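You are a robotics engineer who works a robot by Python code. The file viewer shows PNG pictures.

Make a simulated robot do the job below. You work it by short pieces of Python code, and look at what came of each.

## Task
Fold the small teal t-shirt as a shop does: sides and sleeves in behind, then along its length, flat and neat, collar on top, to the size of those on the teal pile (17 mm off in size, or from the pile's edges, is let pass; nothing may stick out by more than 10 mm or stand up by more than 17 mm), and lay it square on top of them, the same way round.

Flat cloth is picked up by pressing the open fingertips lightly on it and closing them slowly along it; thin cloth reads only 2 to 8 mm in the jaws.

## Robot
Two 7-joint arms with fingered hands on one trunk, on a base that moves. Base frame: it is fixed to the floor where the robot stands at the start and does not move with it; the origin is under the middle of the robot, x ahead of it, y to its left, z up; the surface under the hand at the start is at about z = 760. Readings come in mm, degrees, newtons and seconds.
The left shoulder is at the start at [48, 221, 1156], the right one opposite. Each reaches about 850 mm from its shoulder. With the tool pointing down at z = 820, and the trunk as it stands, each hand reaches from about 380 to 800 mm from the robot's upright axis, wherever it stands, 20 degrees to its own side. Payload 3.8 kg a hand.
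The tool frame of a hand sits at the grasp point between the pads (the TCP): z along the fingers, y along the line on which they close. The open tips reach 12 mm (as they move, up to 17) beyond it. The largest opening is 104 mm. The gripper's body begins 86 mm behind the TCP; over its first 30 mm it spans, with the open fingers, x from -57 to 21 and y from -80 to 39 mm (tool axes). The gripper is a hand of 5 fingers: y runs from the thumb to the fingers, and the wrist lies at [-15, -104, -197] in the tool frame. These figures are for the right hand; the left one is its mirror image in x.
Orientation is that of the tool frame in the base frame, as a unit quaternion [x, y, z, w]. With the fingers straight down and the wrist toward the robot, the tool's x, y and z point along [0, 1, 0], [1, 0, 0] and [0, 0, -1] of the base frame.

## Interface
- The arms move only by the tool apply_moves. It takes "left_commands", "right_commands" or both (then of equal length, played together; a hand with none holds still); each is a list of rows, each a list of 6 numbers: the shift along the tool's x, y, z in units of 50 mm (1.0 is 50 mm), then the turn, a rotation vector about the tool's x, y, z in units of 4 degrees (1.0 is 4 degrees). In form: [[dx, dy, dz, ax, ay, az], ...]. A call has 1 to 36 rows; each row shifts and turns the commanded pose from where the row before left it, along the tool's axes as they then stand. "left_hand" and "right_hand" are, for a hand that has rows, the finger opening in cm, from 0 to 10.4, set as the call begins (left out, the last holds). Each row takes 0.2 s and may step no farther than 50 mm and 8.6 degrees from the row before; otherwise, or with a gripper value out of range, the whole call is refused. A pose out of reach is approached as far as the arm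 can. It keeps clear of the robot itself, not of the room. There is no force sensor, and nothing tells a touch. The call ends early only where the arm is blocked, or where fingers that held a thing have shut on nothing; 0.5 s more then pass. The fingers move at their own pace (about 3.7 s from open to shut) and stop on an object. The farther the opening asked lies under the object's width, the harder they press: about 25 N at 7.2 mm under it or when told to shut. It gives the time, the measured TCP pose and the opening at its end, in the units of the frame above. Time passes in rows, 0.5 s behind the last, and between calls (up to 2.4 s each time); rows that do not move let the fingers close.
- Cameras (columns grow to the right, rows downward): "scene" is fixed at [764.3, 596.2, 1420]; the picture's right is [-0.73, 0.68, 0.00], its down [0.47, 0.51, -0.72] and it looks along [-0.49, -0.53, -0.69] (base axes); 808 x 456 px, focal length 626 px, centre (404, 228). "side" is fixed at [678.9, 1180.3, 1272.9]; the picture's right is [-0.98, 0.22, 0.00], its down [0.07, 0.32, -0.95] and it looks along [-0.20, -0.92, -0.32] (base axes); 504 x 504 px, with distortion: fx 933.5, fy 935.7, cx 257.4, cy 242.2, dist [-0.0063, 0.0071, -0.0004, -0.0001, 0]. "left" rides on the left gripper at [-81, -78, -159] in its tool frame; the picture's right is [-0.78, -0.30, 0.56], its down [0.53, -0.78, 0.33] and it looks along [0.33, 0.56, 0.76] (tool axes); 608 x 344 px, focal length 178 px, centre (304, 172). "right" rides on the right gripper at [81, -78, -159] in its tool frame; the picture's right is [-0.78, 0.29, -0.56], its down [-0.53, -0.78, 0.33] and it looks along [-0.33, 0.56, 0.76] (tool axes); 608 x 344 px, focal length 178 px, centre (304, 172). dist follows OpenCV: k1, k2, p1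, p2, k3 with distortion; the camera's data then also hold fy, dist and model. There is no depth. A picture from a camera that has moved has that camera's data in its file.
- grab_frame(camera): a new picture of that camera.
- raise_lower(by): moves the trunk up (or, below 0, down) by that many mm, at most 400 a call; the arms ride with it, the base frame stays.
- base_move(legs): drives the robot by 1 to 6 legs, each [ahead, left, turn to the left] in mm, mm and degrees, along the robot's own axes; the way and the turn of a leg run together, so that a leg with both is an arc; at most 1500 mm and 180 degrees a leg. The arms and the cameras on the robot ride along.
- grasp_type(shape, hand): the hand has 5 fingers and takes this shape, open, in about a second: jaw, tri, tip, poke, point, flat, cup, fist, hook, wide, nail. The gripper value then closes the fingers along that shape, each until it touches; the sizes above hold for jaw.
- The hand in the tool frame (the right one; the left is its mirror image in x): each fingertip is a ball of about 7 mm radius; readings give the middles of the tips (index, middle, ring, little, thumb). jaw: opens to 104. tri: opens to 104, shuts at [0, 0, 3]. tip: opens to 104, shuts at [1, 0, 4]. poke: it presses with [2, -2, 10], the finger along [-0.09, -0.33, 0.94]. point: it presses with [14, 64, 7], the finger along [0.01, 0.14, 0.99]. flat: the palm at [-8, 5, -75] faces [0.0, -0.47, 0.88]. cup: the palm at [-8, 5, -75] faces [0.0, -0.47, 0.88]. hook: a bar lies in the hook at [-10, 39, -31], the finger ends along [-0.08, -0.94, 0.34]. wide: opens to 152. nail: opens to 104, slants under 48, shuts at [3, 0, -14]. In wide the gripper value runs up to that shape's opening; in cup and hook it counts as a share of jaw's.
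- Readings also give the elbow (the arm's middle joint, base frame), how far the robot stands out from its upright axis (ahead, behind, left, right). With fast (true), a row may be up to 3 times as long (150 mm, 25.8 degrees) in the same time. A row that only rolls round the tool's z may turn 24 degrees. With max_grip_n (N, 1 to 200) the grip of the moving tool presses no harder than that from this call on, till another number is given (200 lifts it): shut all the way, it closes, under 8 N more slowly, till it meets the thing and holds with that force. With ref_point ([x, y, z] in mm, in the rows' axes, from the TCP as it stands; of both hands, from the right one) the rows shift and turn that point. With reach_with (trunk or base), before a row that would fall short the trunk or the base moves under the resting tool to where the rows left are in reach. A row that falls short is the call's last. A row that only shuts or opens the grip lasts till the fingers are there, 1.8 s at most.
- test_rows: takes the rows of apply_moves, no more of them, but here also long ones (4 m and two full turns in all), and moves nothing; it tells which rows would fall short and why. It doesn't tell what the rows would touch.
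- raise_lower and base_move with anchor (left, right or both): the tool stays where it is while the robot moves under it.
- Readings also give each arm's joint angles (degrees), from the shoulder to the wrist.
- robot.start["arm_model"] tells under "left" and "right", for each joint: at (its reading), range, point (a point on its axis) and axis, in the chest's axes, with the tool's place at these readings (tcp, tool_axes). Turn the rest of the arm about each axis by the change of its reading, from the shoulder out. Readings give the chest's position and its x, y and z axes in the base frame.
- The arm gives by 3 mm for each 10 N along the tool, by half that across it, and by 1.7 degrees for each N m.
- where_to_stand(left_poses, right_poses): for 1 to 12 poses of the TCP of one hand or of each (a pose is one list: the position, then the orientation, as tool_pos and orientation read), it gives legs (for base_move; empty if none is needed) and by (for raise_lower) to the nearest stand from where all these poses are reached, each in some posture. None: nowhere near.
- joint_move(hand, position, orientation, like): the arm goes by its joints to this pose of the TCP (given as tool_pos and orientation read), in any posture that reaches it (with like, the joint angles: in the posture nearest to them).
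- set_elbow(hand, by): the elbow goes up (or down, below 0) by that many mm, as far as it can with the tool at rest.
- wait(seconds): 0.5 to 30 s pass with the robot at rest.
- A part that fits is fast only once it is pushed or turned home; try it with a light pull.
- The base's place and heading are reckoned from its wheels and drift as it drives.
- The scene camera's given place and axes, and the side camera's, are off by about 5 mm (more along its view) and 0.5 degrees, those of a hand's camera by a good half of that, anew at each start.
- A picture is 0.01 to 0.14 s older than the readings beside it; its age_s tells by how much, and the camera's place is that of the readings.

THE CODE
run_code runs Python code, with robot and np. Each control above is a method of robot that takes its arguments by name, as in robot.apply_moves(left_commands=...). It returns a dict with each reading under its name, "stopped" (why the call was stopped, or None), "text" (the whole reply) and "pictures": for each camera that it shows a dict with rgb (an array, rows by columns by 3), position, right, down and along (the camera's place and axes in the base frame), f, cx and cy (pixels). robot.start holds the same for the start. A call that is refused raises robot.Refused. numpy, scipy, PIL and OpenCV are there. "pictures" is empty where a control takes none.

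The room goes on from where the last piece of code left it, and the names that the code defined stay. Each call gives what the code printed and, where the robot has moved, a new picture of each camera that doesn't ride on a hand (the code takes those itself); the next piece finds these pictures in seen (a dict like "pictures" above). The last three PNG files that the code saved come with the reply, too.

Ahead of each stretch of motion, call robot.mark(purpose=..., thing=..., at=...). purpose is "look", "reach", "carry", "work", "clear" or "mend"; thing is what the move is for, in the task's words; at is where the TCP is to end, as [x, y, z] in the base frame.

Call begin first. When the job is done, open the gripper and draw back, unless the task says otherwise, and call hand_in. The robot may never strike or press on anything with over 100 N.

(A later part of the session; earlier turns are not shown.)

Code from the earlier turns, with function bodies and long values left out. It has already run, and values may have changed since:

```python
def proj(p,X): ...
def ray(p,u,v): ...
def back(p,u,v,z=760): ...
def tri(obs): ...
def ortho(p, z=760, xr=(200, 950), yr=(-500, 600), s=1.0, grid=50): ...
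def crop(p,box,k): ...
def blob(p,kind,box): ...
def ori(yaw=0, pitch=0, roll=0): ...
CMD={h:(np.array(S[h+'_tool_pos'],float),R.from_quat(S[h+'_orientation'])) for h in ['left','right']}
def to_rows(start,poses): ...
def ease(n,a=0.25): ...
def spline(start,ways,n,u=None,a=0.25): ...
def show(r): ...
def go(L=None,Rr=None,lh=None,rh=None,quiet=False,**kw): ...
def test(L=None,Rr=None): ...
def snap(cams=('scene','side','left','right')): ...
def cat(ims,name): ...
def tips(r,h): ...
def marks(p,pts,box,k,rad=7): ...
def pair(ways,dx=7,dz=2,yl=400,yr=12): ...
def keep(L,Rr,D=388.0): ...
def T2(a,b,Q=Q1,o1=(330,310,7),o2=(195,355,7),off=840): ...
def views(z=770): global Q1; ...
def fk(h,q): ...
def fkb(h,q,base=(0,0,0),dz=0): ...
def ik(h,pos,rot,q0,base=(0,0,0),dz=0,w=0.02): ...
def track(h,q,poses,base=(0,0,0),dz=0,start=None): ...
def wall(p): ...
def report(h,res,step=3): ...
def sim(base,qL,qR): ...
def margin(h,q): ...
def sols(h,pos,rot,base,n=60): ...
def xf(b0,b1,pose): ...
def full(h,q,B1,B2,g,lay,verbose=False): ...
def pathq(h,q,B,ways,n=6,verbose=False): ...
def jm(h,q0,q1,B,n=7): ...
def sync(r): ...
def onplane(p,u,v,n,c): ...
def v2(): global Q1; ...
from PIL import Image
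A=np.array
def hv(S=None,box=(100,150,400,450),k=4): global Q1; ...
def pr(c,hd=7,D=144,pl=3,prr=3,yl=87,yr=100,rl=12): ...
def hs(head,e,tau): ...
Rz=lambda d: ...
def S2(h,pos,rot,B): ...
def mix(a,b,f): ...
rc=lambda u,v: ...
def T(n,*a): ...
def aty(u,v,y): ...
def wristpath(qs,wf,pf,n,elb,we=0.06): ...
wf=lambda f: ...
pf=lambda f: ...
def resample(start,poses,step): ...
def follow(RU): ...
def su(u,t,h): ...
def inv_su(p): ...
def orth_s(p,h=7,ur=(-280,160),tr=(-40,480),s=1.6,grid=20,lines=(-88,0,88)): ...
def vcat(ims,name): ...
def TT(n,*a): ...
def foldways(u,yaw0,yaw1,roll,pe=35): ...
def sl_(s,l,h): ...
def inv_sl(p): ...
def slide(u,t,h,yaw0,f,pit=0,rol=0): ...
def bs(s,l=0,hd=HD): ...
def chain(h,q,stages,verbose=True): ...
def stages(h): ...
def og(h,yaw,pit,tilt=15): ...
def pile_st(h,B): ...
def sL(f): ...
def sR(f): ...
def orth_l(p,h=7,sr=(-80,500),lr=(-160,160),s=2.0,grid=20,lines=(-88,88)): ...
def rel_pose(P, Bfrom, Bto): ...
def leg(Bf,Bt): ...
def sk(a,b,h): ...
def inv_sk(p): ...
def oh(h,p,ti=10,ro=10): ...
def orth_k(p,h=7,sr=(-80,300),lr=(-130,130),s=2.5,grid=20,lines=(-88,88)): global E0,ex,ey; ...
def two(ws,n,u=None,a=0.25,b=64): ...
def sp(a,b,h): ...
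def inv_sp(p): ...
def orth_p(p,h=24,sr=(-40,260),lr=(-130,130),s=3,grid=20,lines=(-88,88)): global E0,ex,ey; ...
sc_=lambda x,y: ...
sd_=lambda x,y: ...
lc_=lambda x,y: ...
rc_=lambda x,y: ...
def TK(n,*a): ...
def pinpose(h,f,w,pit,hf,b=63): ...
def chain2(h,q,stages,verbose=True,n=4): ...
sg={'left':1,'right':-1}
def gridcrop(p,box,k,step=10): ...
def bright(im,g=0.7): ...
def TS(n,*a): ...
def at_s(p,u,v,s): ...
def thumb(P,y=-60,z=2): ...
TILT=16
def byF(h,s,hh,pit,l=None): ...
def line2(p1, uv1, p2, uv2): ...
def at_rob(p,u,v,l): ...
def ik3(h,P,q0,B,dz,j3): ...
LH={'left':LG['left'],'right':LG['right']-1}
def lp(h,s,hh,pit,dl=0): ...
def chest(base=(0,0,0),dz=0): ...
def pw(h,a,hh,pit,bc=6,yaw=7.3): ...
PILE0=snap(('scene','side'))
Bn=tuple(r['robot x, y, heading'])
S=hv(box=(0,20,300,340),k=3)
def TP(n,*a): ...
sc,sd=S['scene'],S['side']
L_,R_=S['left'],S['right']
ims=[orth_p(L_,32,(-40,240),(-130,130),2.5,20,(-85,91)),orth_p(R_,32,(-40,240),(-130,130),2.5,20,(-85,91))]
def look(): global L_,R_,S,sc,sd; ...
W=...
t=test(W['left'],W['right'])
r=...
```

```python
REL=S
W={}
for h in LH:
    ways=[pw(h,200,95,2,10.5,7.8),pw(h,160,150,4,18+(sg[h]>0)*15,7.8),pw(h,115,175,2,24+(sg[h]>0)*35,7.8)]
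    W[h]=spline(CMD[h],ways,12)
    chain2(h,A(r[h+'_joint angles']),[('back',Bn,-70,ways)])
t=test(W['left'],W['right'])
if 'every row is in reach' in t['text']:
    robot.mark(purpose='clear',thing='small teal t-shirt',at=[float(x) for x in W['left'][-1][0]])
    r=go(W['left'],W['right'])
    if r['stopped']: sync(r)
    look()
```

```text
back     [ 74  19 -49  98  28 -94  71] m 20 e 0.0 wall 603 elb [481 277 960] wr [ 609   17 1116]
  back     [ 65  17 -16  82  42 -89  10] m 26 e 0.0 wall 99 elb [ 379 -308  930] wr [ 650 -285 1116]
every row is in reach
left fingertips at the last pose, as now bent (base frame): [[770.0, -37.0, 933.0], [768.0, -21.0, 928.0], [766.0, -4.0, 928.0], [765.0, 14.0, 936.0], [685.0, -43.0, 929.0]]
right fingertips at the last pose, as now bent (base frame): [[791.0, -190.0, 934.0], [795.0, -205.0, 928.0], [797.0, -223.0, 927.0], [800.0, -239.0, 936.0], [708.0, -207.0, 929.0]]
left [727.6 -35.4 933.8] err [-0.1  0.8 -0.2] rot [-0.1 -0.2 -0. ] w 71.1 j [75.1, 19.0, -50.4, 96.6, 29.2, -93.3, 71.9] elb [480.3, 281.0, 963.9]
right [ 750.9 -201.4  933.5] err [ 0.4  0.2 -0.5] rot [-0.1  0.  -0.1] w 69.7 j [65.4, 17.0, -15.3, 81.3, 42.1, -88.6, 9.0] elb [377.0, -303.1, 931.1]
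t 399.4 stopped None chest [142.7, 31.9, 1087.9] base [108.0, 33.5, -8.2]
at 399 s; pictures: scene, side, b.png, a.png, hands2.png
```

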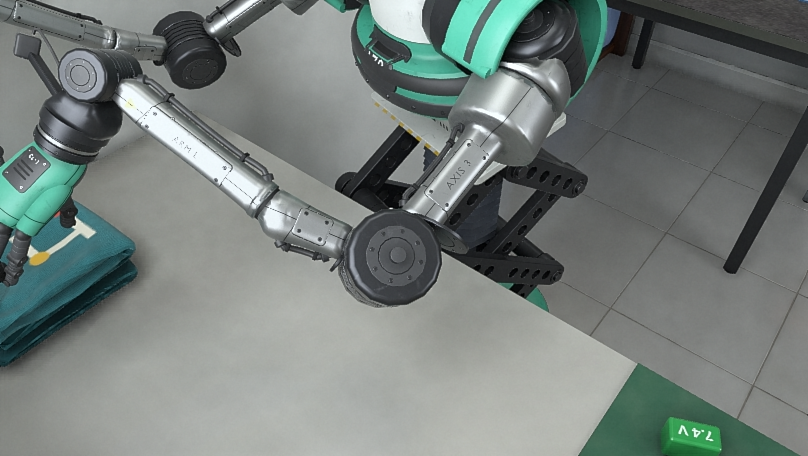

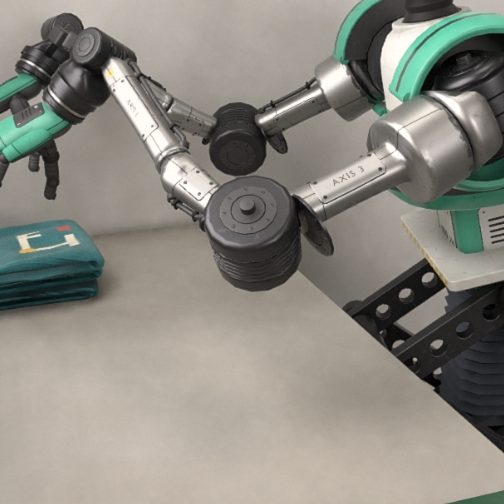

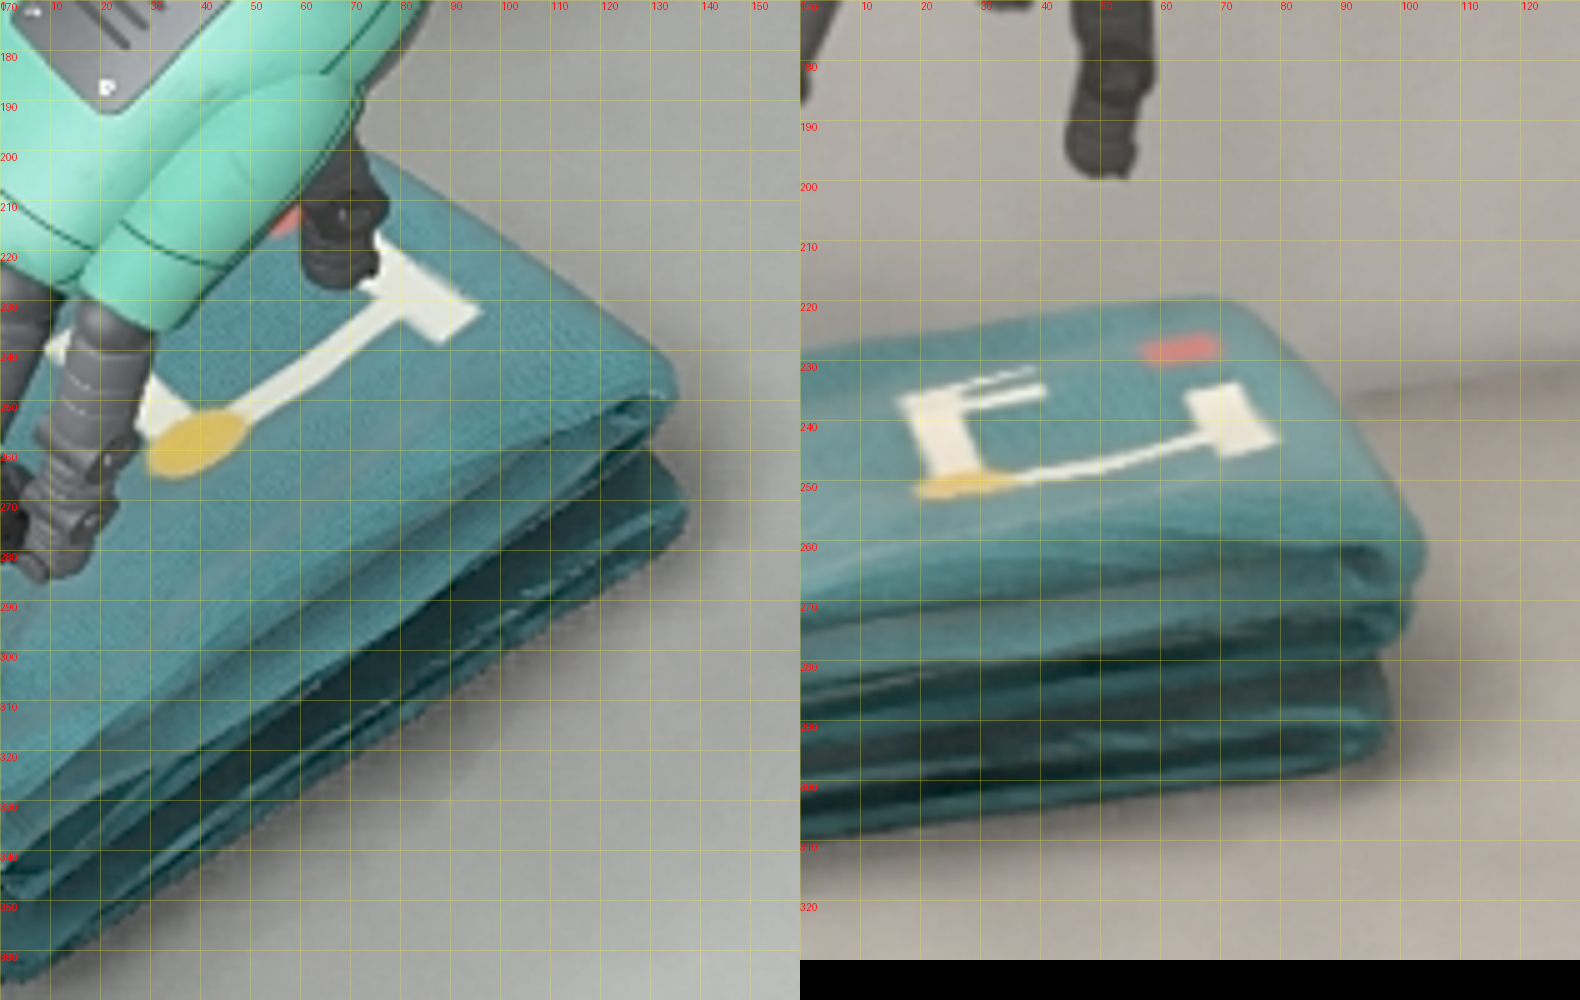

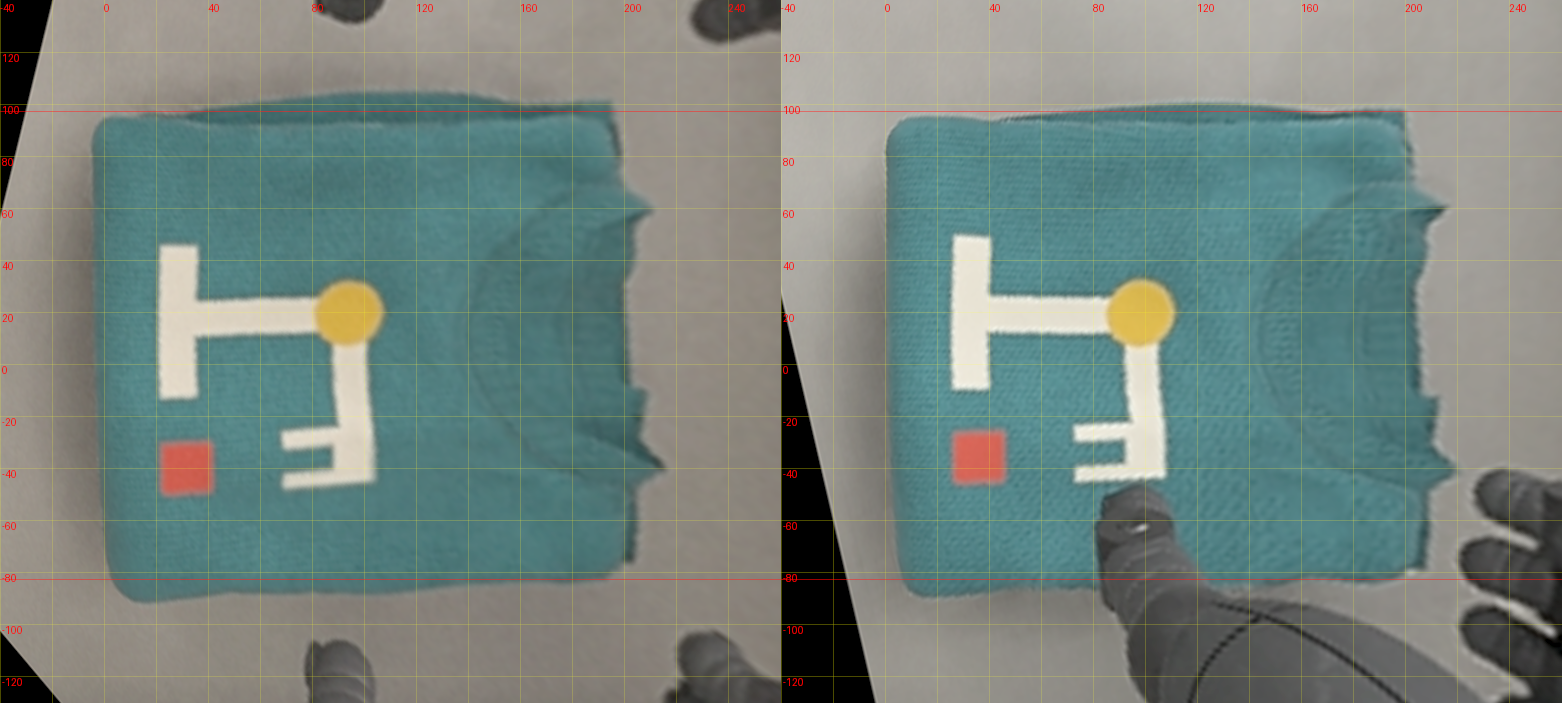

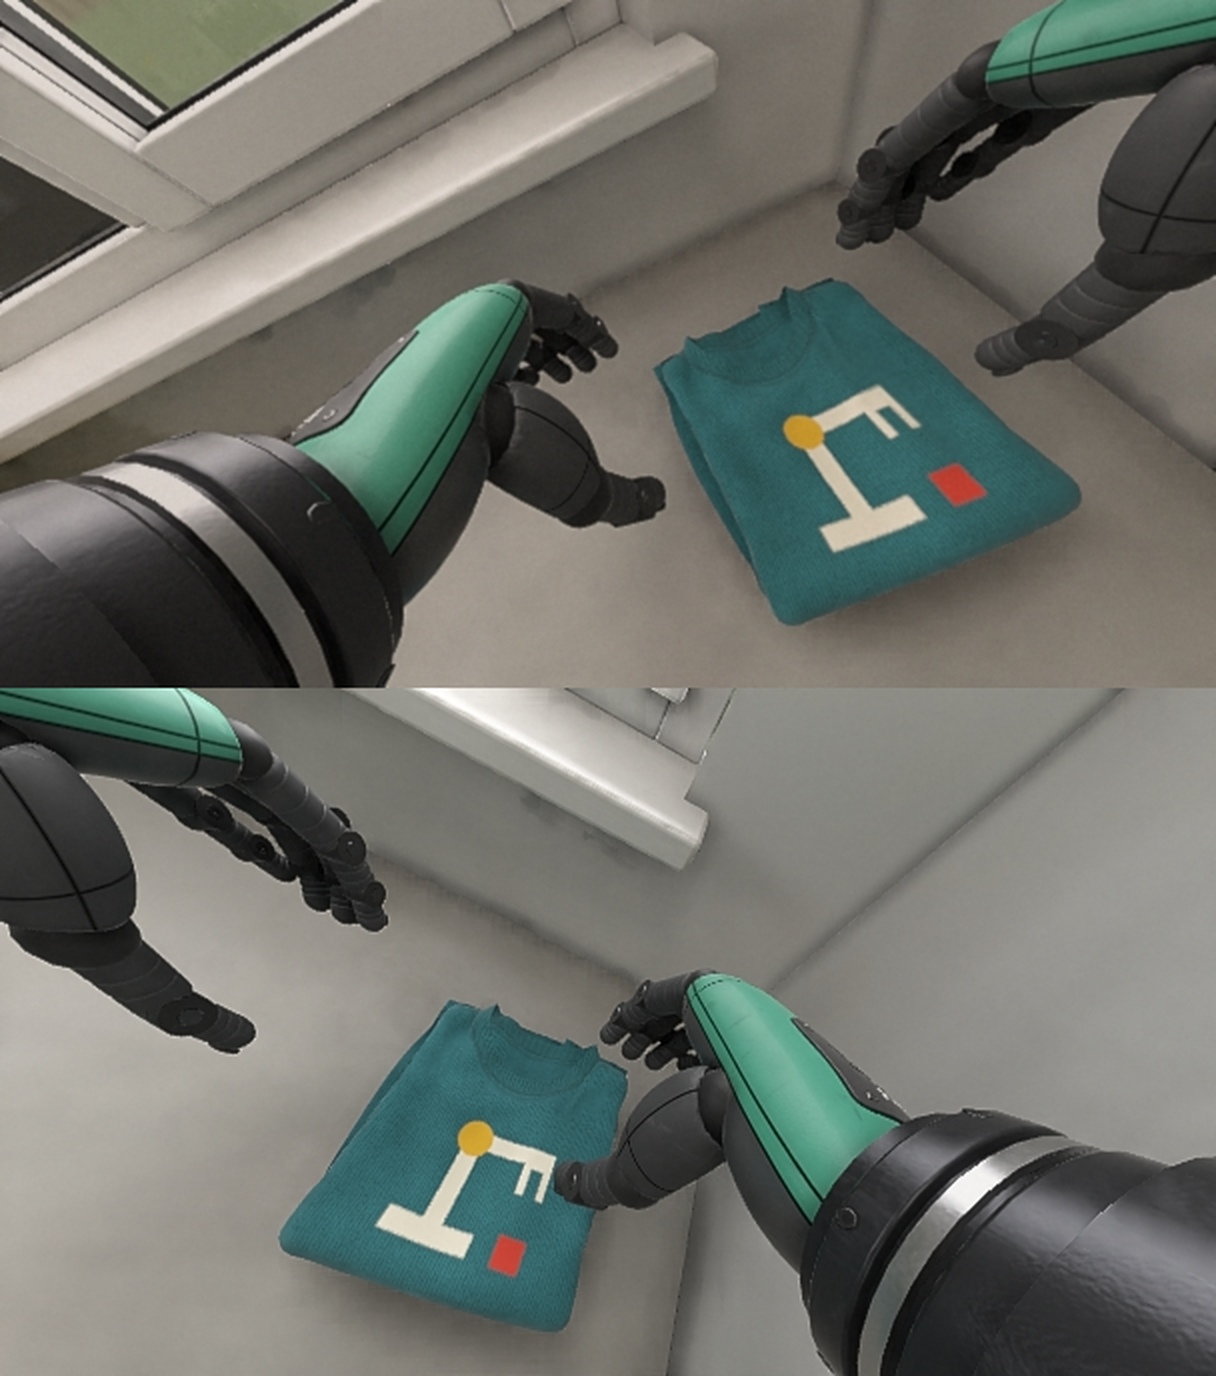

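```python
TOP=S
vcat([bright(gridcrop(L_,(315,130,555,325),5),0.7),bright(gridcrop(R_,(125,145,330,330),5),0.7)],'/tmp/a.png')
def sidecmp(ps,name):
    cat([bright(gridcrop(p,(0,205,115,320),8),0.7) for p in ps],name)
sidecmp([PILE0['side'],sd],'/tmp/b.png')
cat([bright(gridcrop(p,(0,220,150,375),6),0.6) for p in [PILE0['scene'],sc]],'/tmp/c.png')
```

```text
at 399 s; pictures: a.png, b.png, c.png
```

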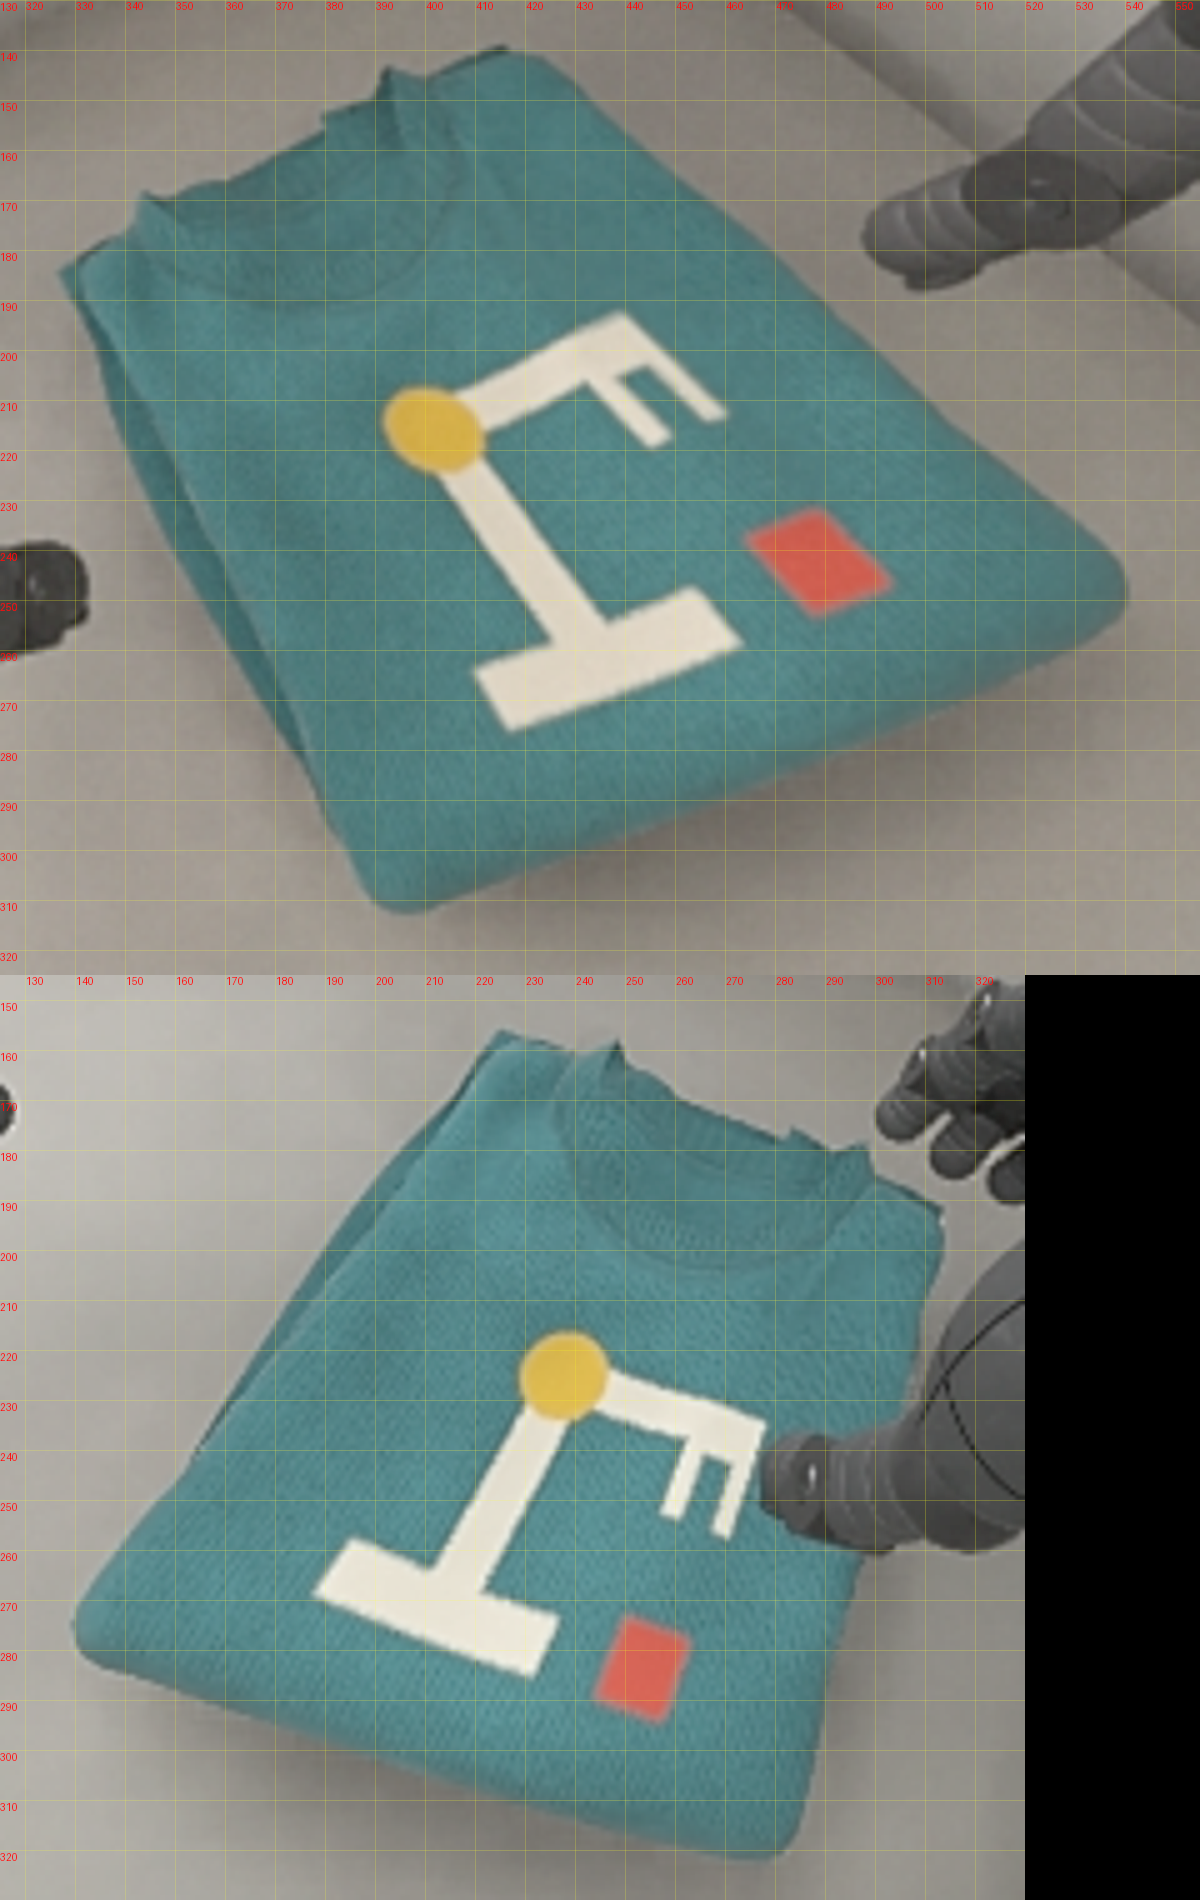

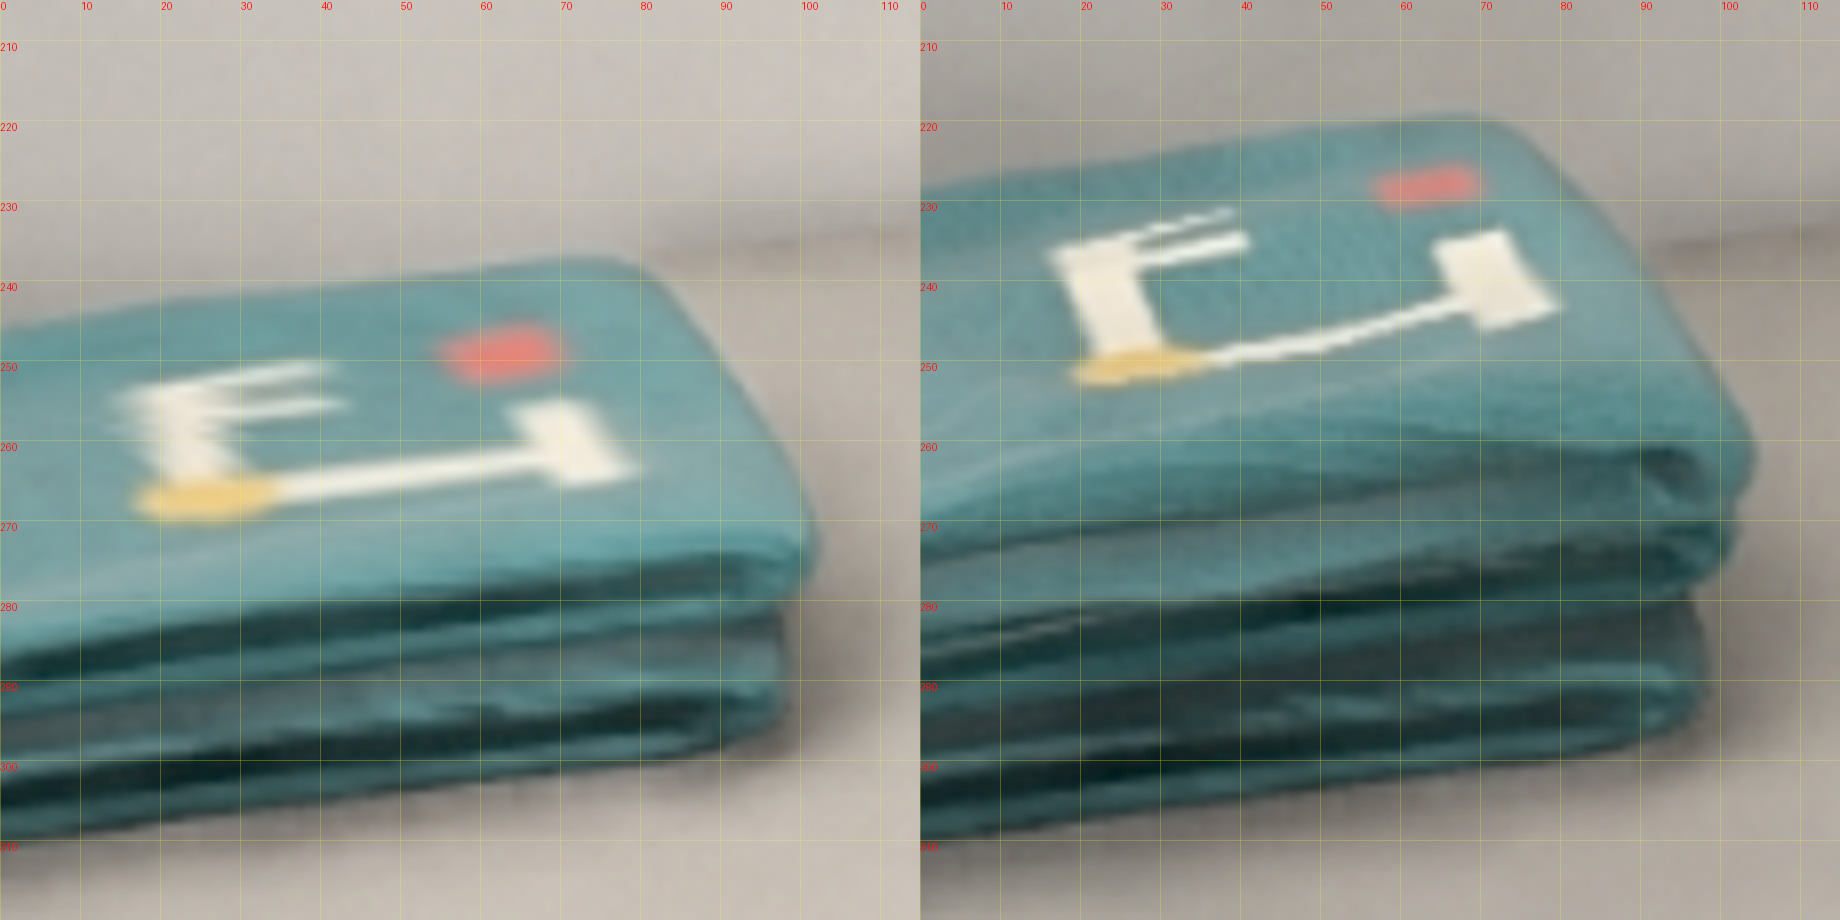

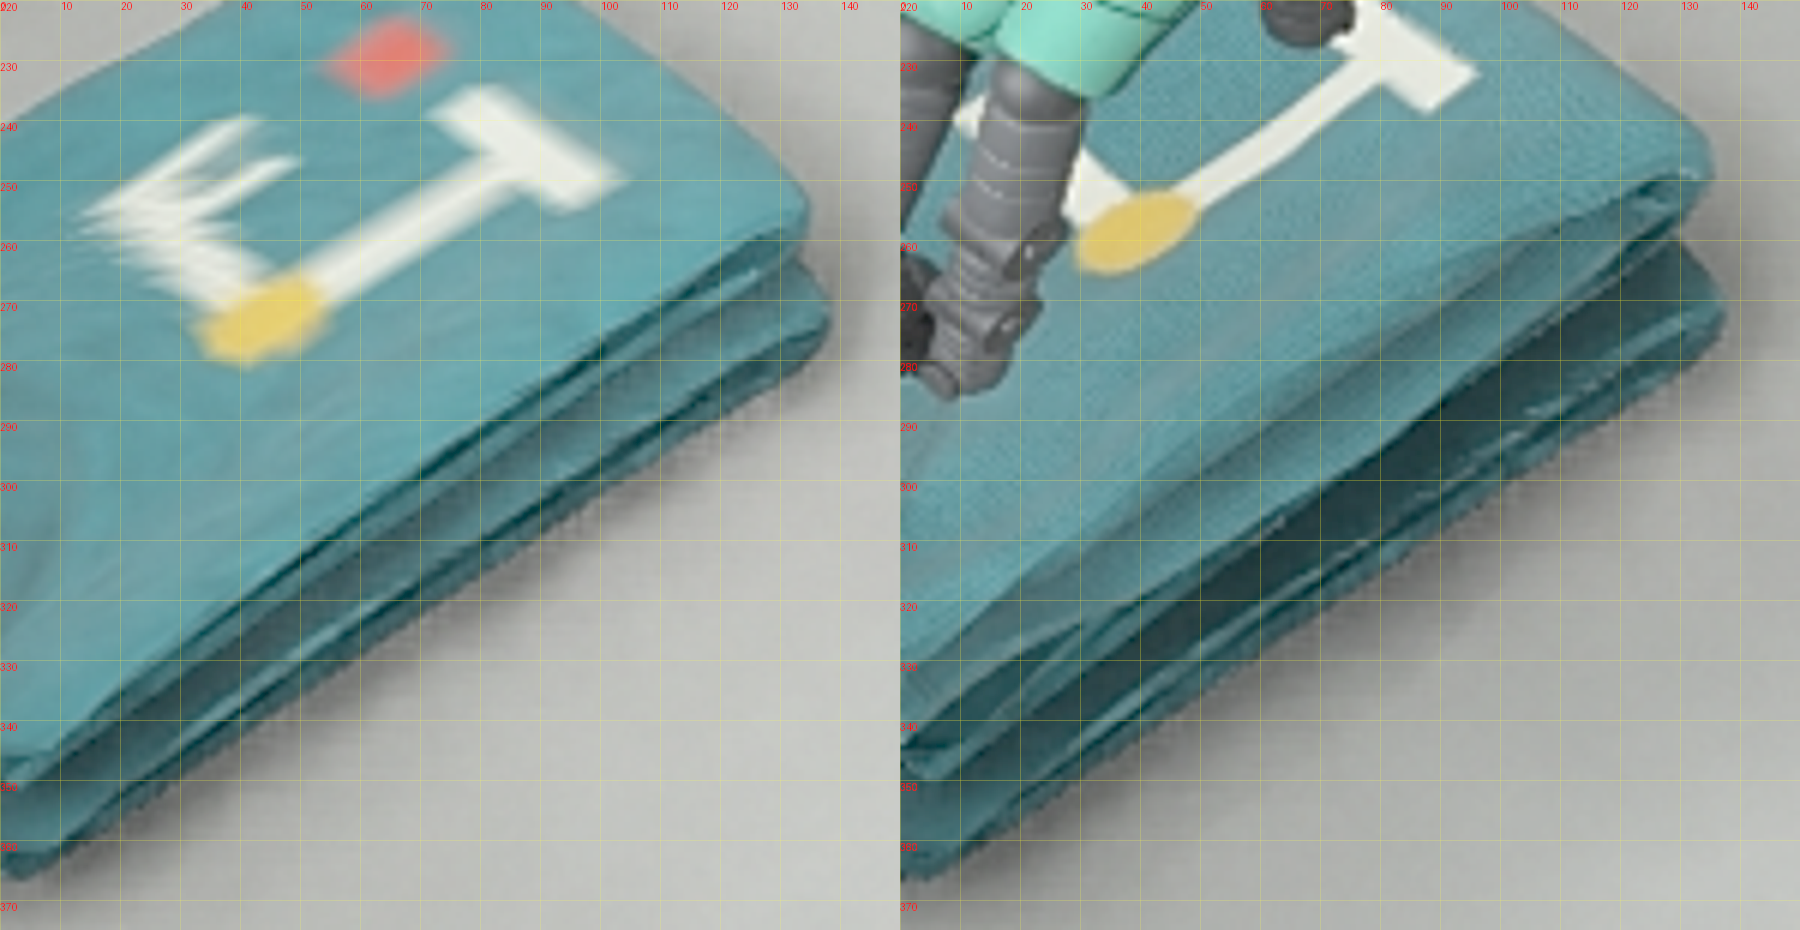

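```python
def ph(h,a,b,hh,pit=0,yaw=8,tilt=TILT): return (sp(a,b,hh),og(h,yaw,pit,tilt))
h='left'
a=spline(CMD[h],[ph(h,112,134,90,0,13),ph(h,112,124,54,0,13),ph(h,112,112,52.5,0,13),ph(h,112,97,53,0,13)],15,u=[0,4,6,7.3,9.3],a=0.25)
print([inv_sp(a[-1][0]+a[-1][1].apply(x)) for x in [(-6,34.5,3.5),(11,34.5,4),(27.5,35,0.5),(0,-35,2)]])
chain2(h,A(r[h+'_joint angles']),[('push',Bn,-70,[a[7],a[-1]])])
t=test(a)
if 'every row is in reach' in t['text']:
    robot.mark(purpose='work',thing='small teal t-shirt',at=[float(x) for x in a[-1][0]])
    r=go(a,lh=5.5)
    if r['stopped']: sync(r)
    print([inv_sp(x) for x in tips(r,'left')])
    look()
```

```text
[[147.0, 93.3, 51.3], [145.5, 109.4, 46.1], [144.6, 126.2, 44.9], [77.2, 93.4, 51.1]]
  push     [ 66  16 -57  90  19 -85  81] m 22 e 0.0 wall 659 elb [460 261 920] wr [611 -21 997]
every row is in reach
left fingertips at the last pose, as now bent (base frame): [[771.0, -61.0, 810.0], [767.0, -45.0, 805.0], [763.0, -28.0, 804.0], [761.0, -11.0, 813.0], [687.0, -75.0, 809.0]]
left [728.1 -63.3 811.3] err [-0.3  1.1 -0.7] rot [0.1 0.2 0.1] w 54.9 j [65.6, 14.5, -56.9, 88.2, 18.7, -84.5, 80.3] elb [456.9, 260.1, 919.9]
right [ 750.4 -201.6  933.3] err [-0.1  0.  -0.7] rot [-0.1  0.  -0.1] w 69.7 j [65.1, 17.0, -15.3, 81.3, 42.1, -88.5, 8.9] elb [377.0, -303.0, 932.1]
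t 402.8 stopped None chest [142.1, 31.9, 1089.2] base [108.0, 33.5, -8.2]
[[146.3, 94.1, 49.5], [145.6, 110.5, 45.5], [144.5, 127.2, 44.7], [144.9, 145.2, 52.2], [77.1, 93.8, 49.6]]
at 403 s; pictures: scene, side, b.png, a.png, hands2.png
```

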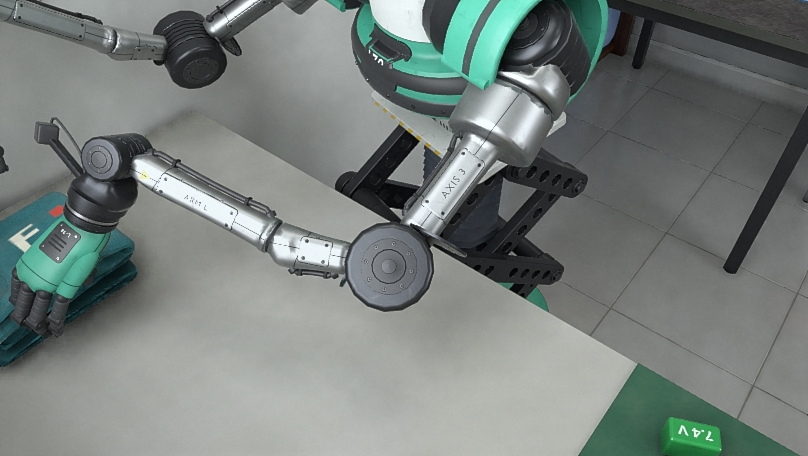

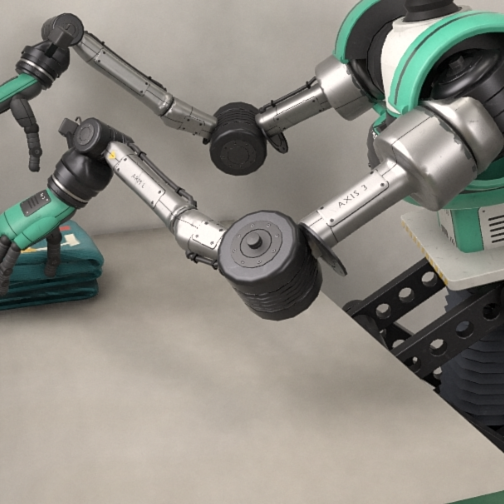

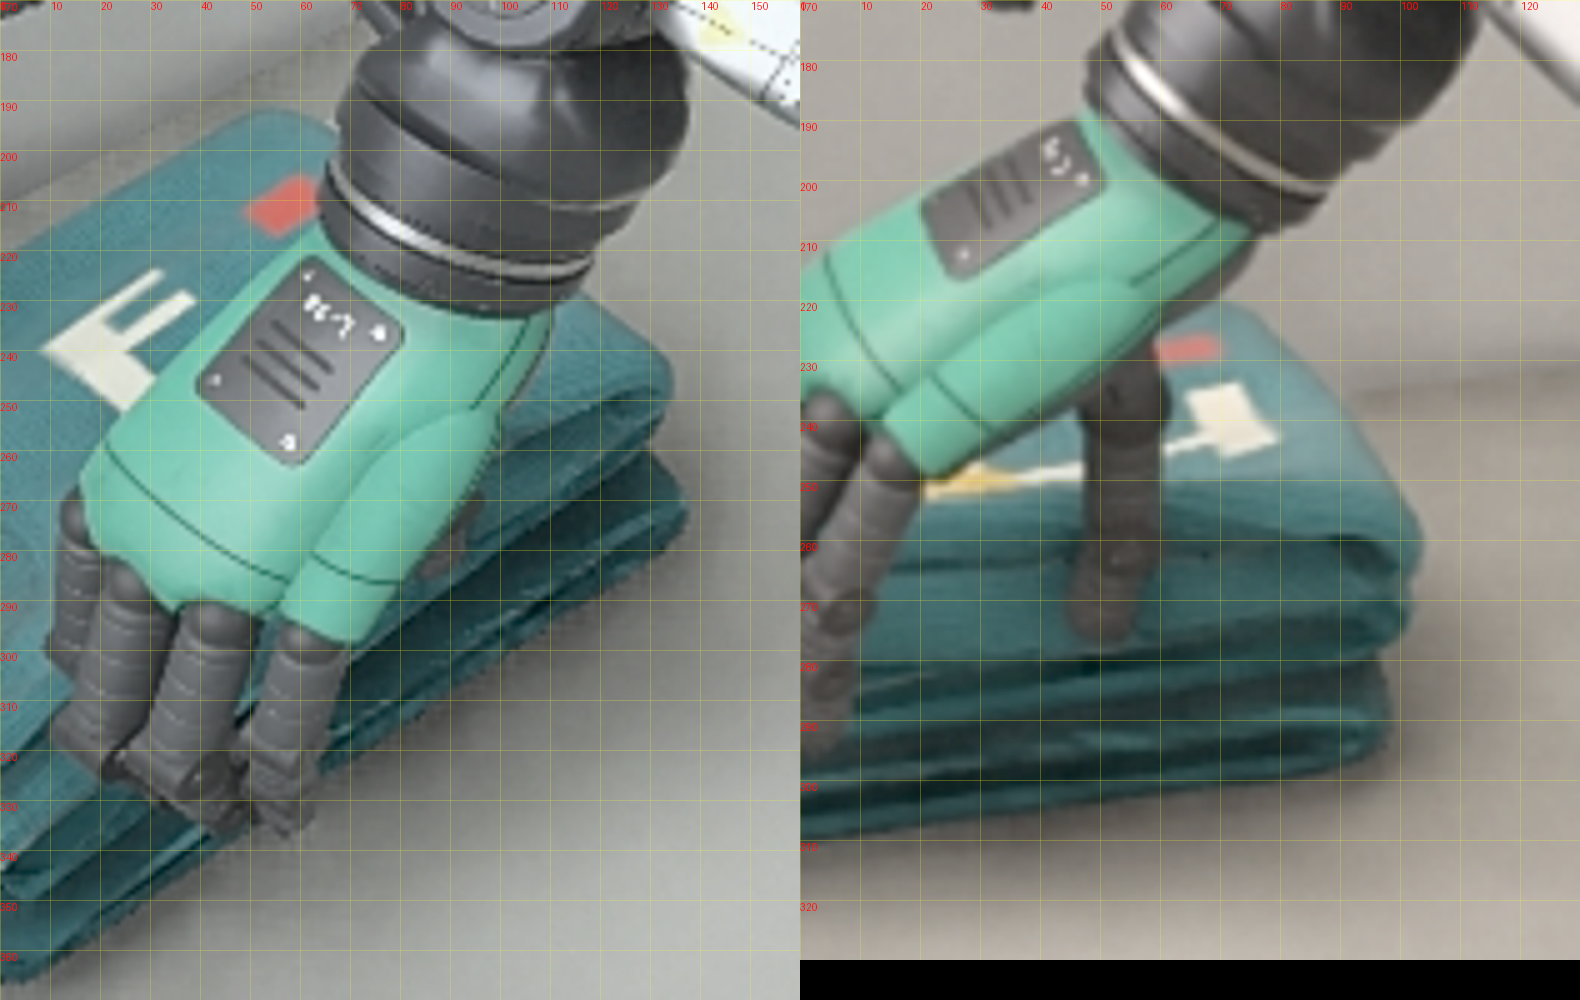

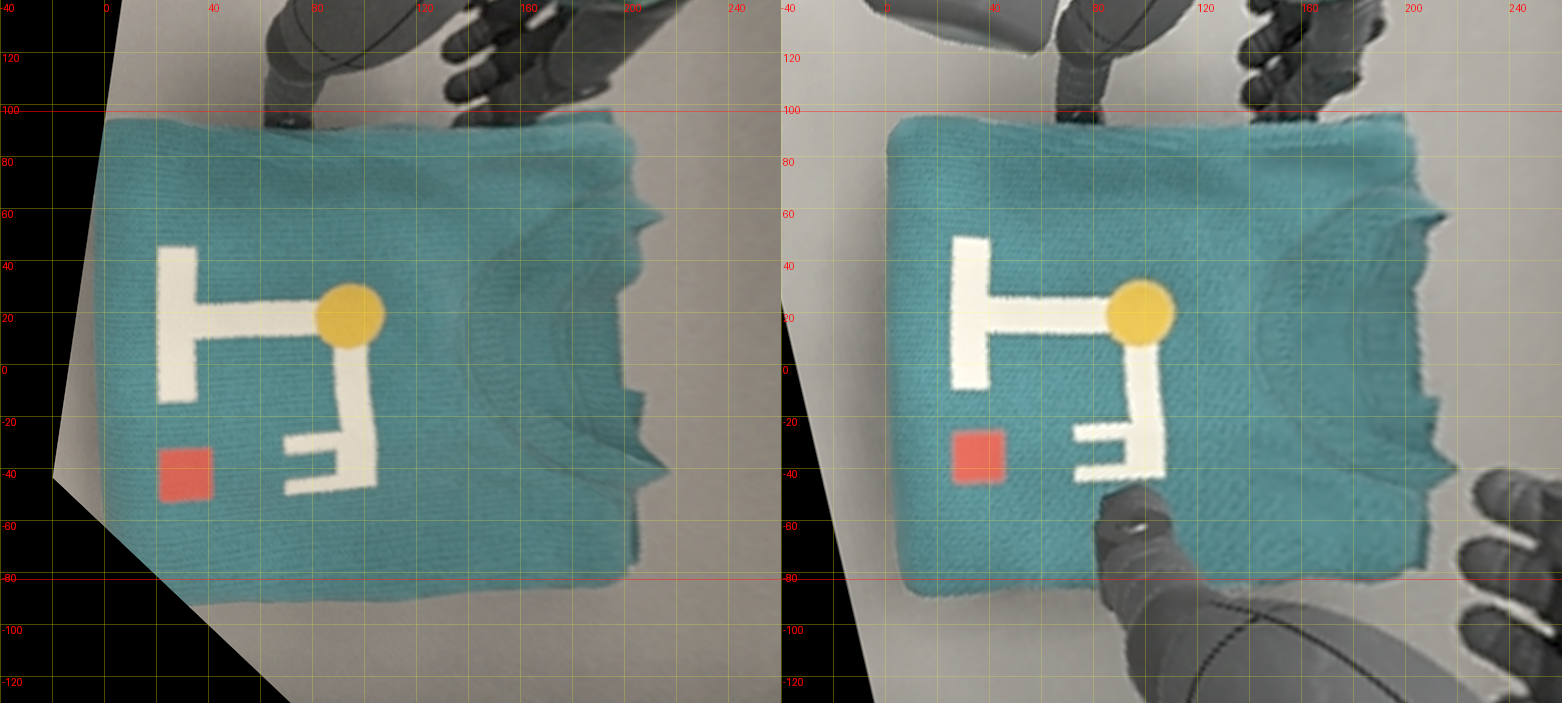

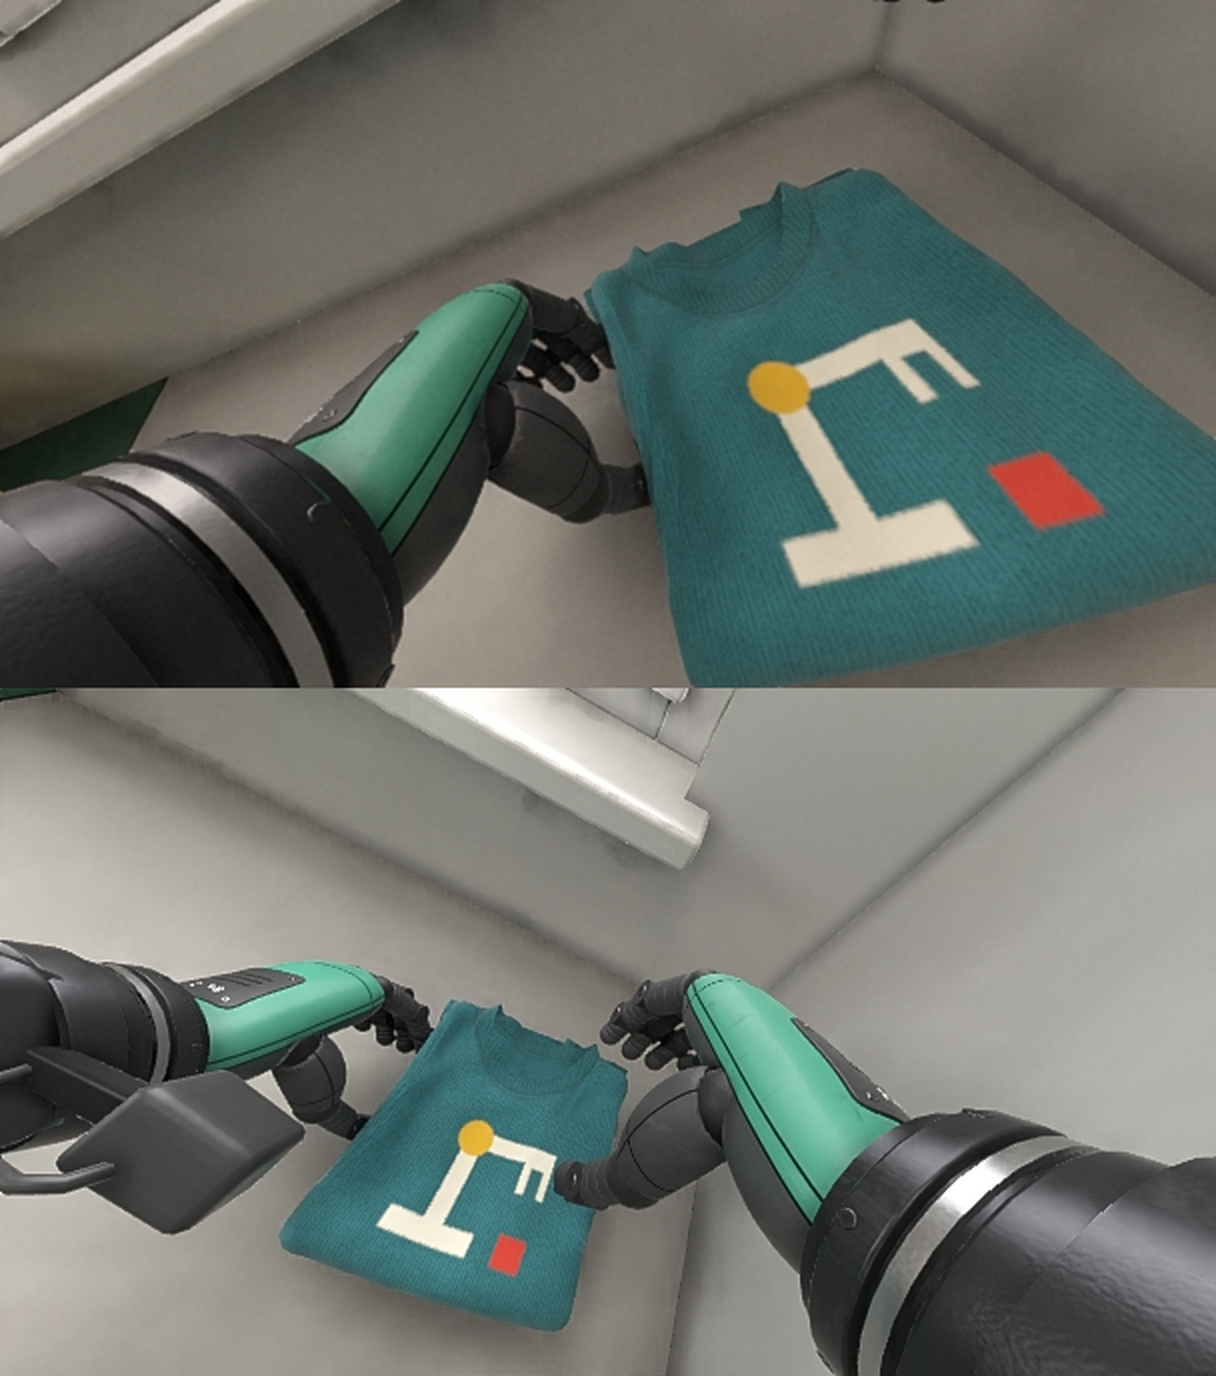

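```python
a=spline(CMD['left'],[ph(h,112,116,54,0,13),ph(h,106,128,75,0,12),ph(h,85,122,125,0,9)],9,a=0.3)
t=test(a)
if 'every row is in reach' in t['text']:
    robot.mark(purpose='clear',thing='small teal t-shirt',at=[float(x) for x in a[-1][0]])
    r=go(a)
    if r['stopped']: sync(r)
    look(); print(inv_sp(L_['position']))
    sidecmp([TOP['side'],sd],'/tmp/b.png')
```

```text
every row is in reach
left fingertips at the last pose, as now bent (base frame): [[733.0, -44.0, 882.0], [731.0, -28.0, 877.0], [729.0, -12.0, 877.0], [728.0, 6.0, 884.0], [664.0, -49.0, 881.0]]
left [698.5 -42.7 883.9] err [ 0.3  0.7 -0.1] rot [0.  0.1 0.2] w 54.9 j [68.6, 19.4, -52.6, 100.9, 25.8, -93.6, 76.7] elb [465.0, 284.9, 936.1]
right [ 750.4 -201.7  933.2] err [-0.1 -0.1 -0.8] rot [-0.1  0.  -0.1] w 69.7 j [65.2, 17.0, -15.3, 81.4, 42.1, -88.6, 9.0] elb [376.9, -304.0, 931.1]
t 405.1 stopped None chest [142.6, 31.9, 1088.3] base [108.0, 33.5, -8.2]
[9.0, 87.7, 300.1]
at 405 s; pictures: scene, side, a.png, hands2.png, b.png
```

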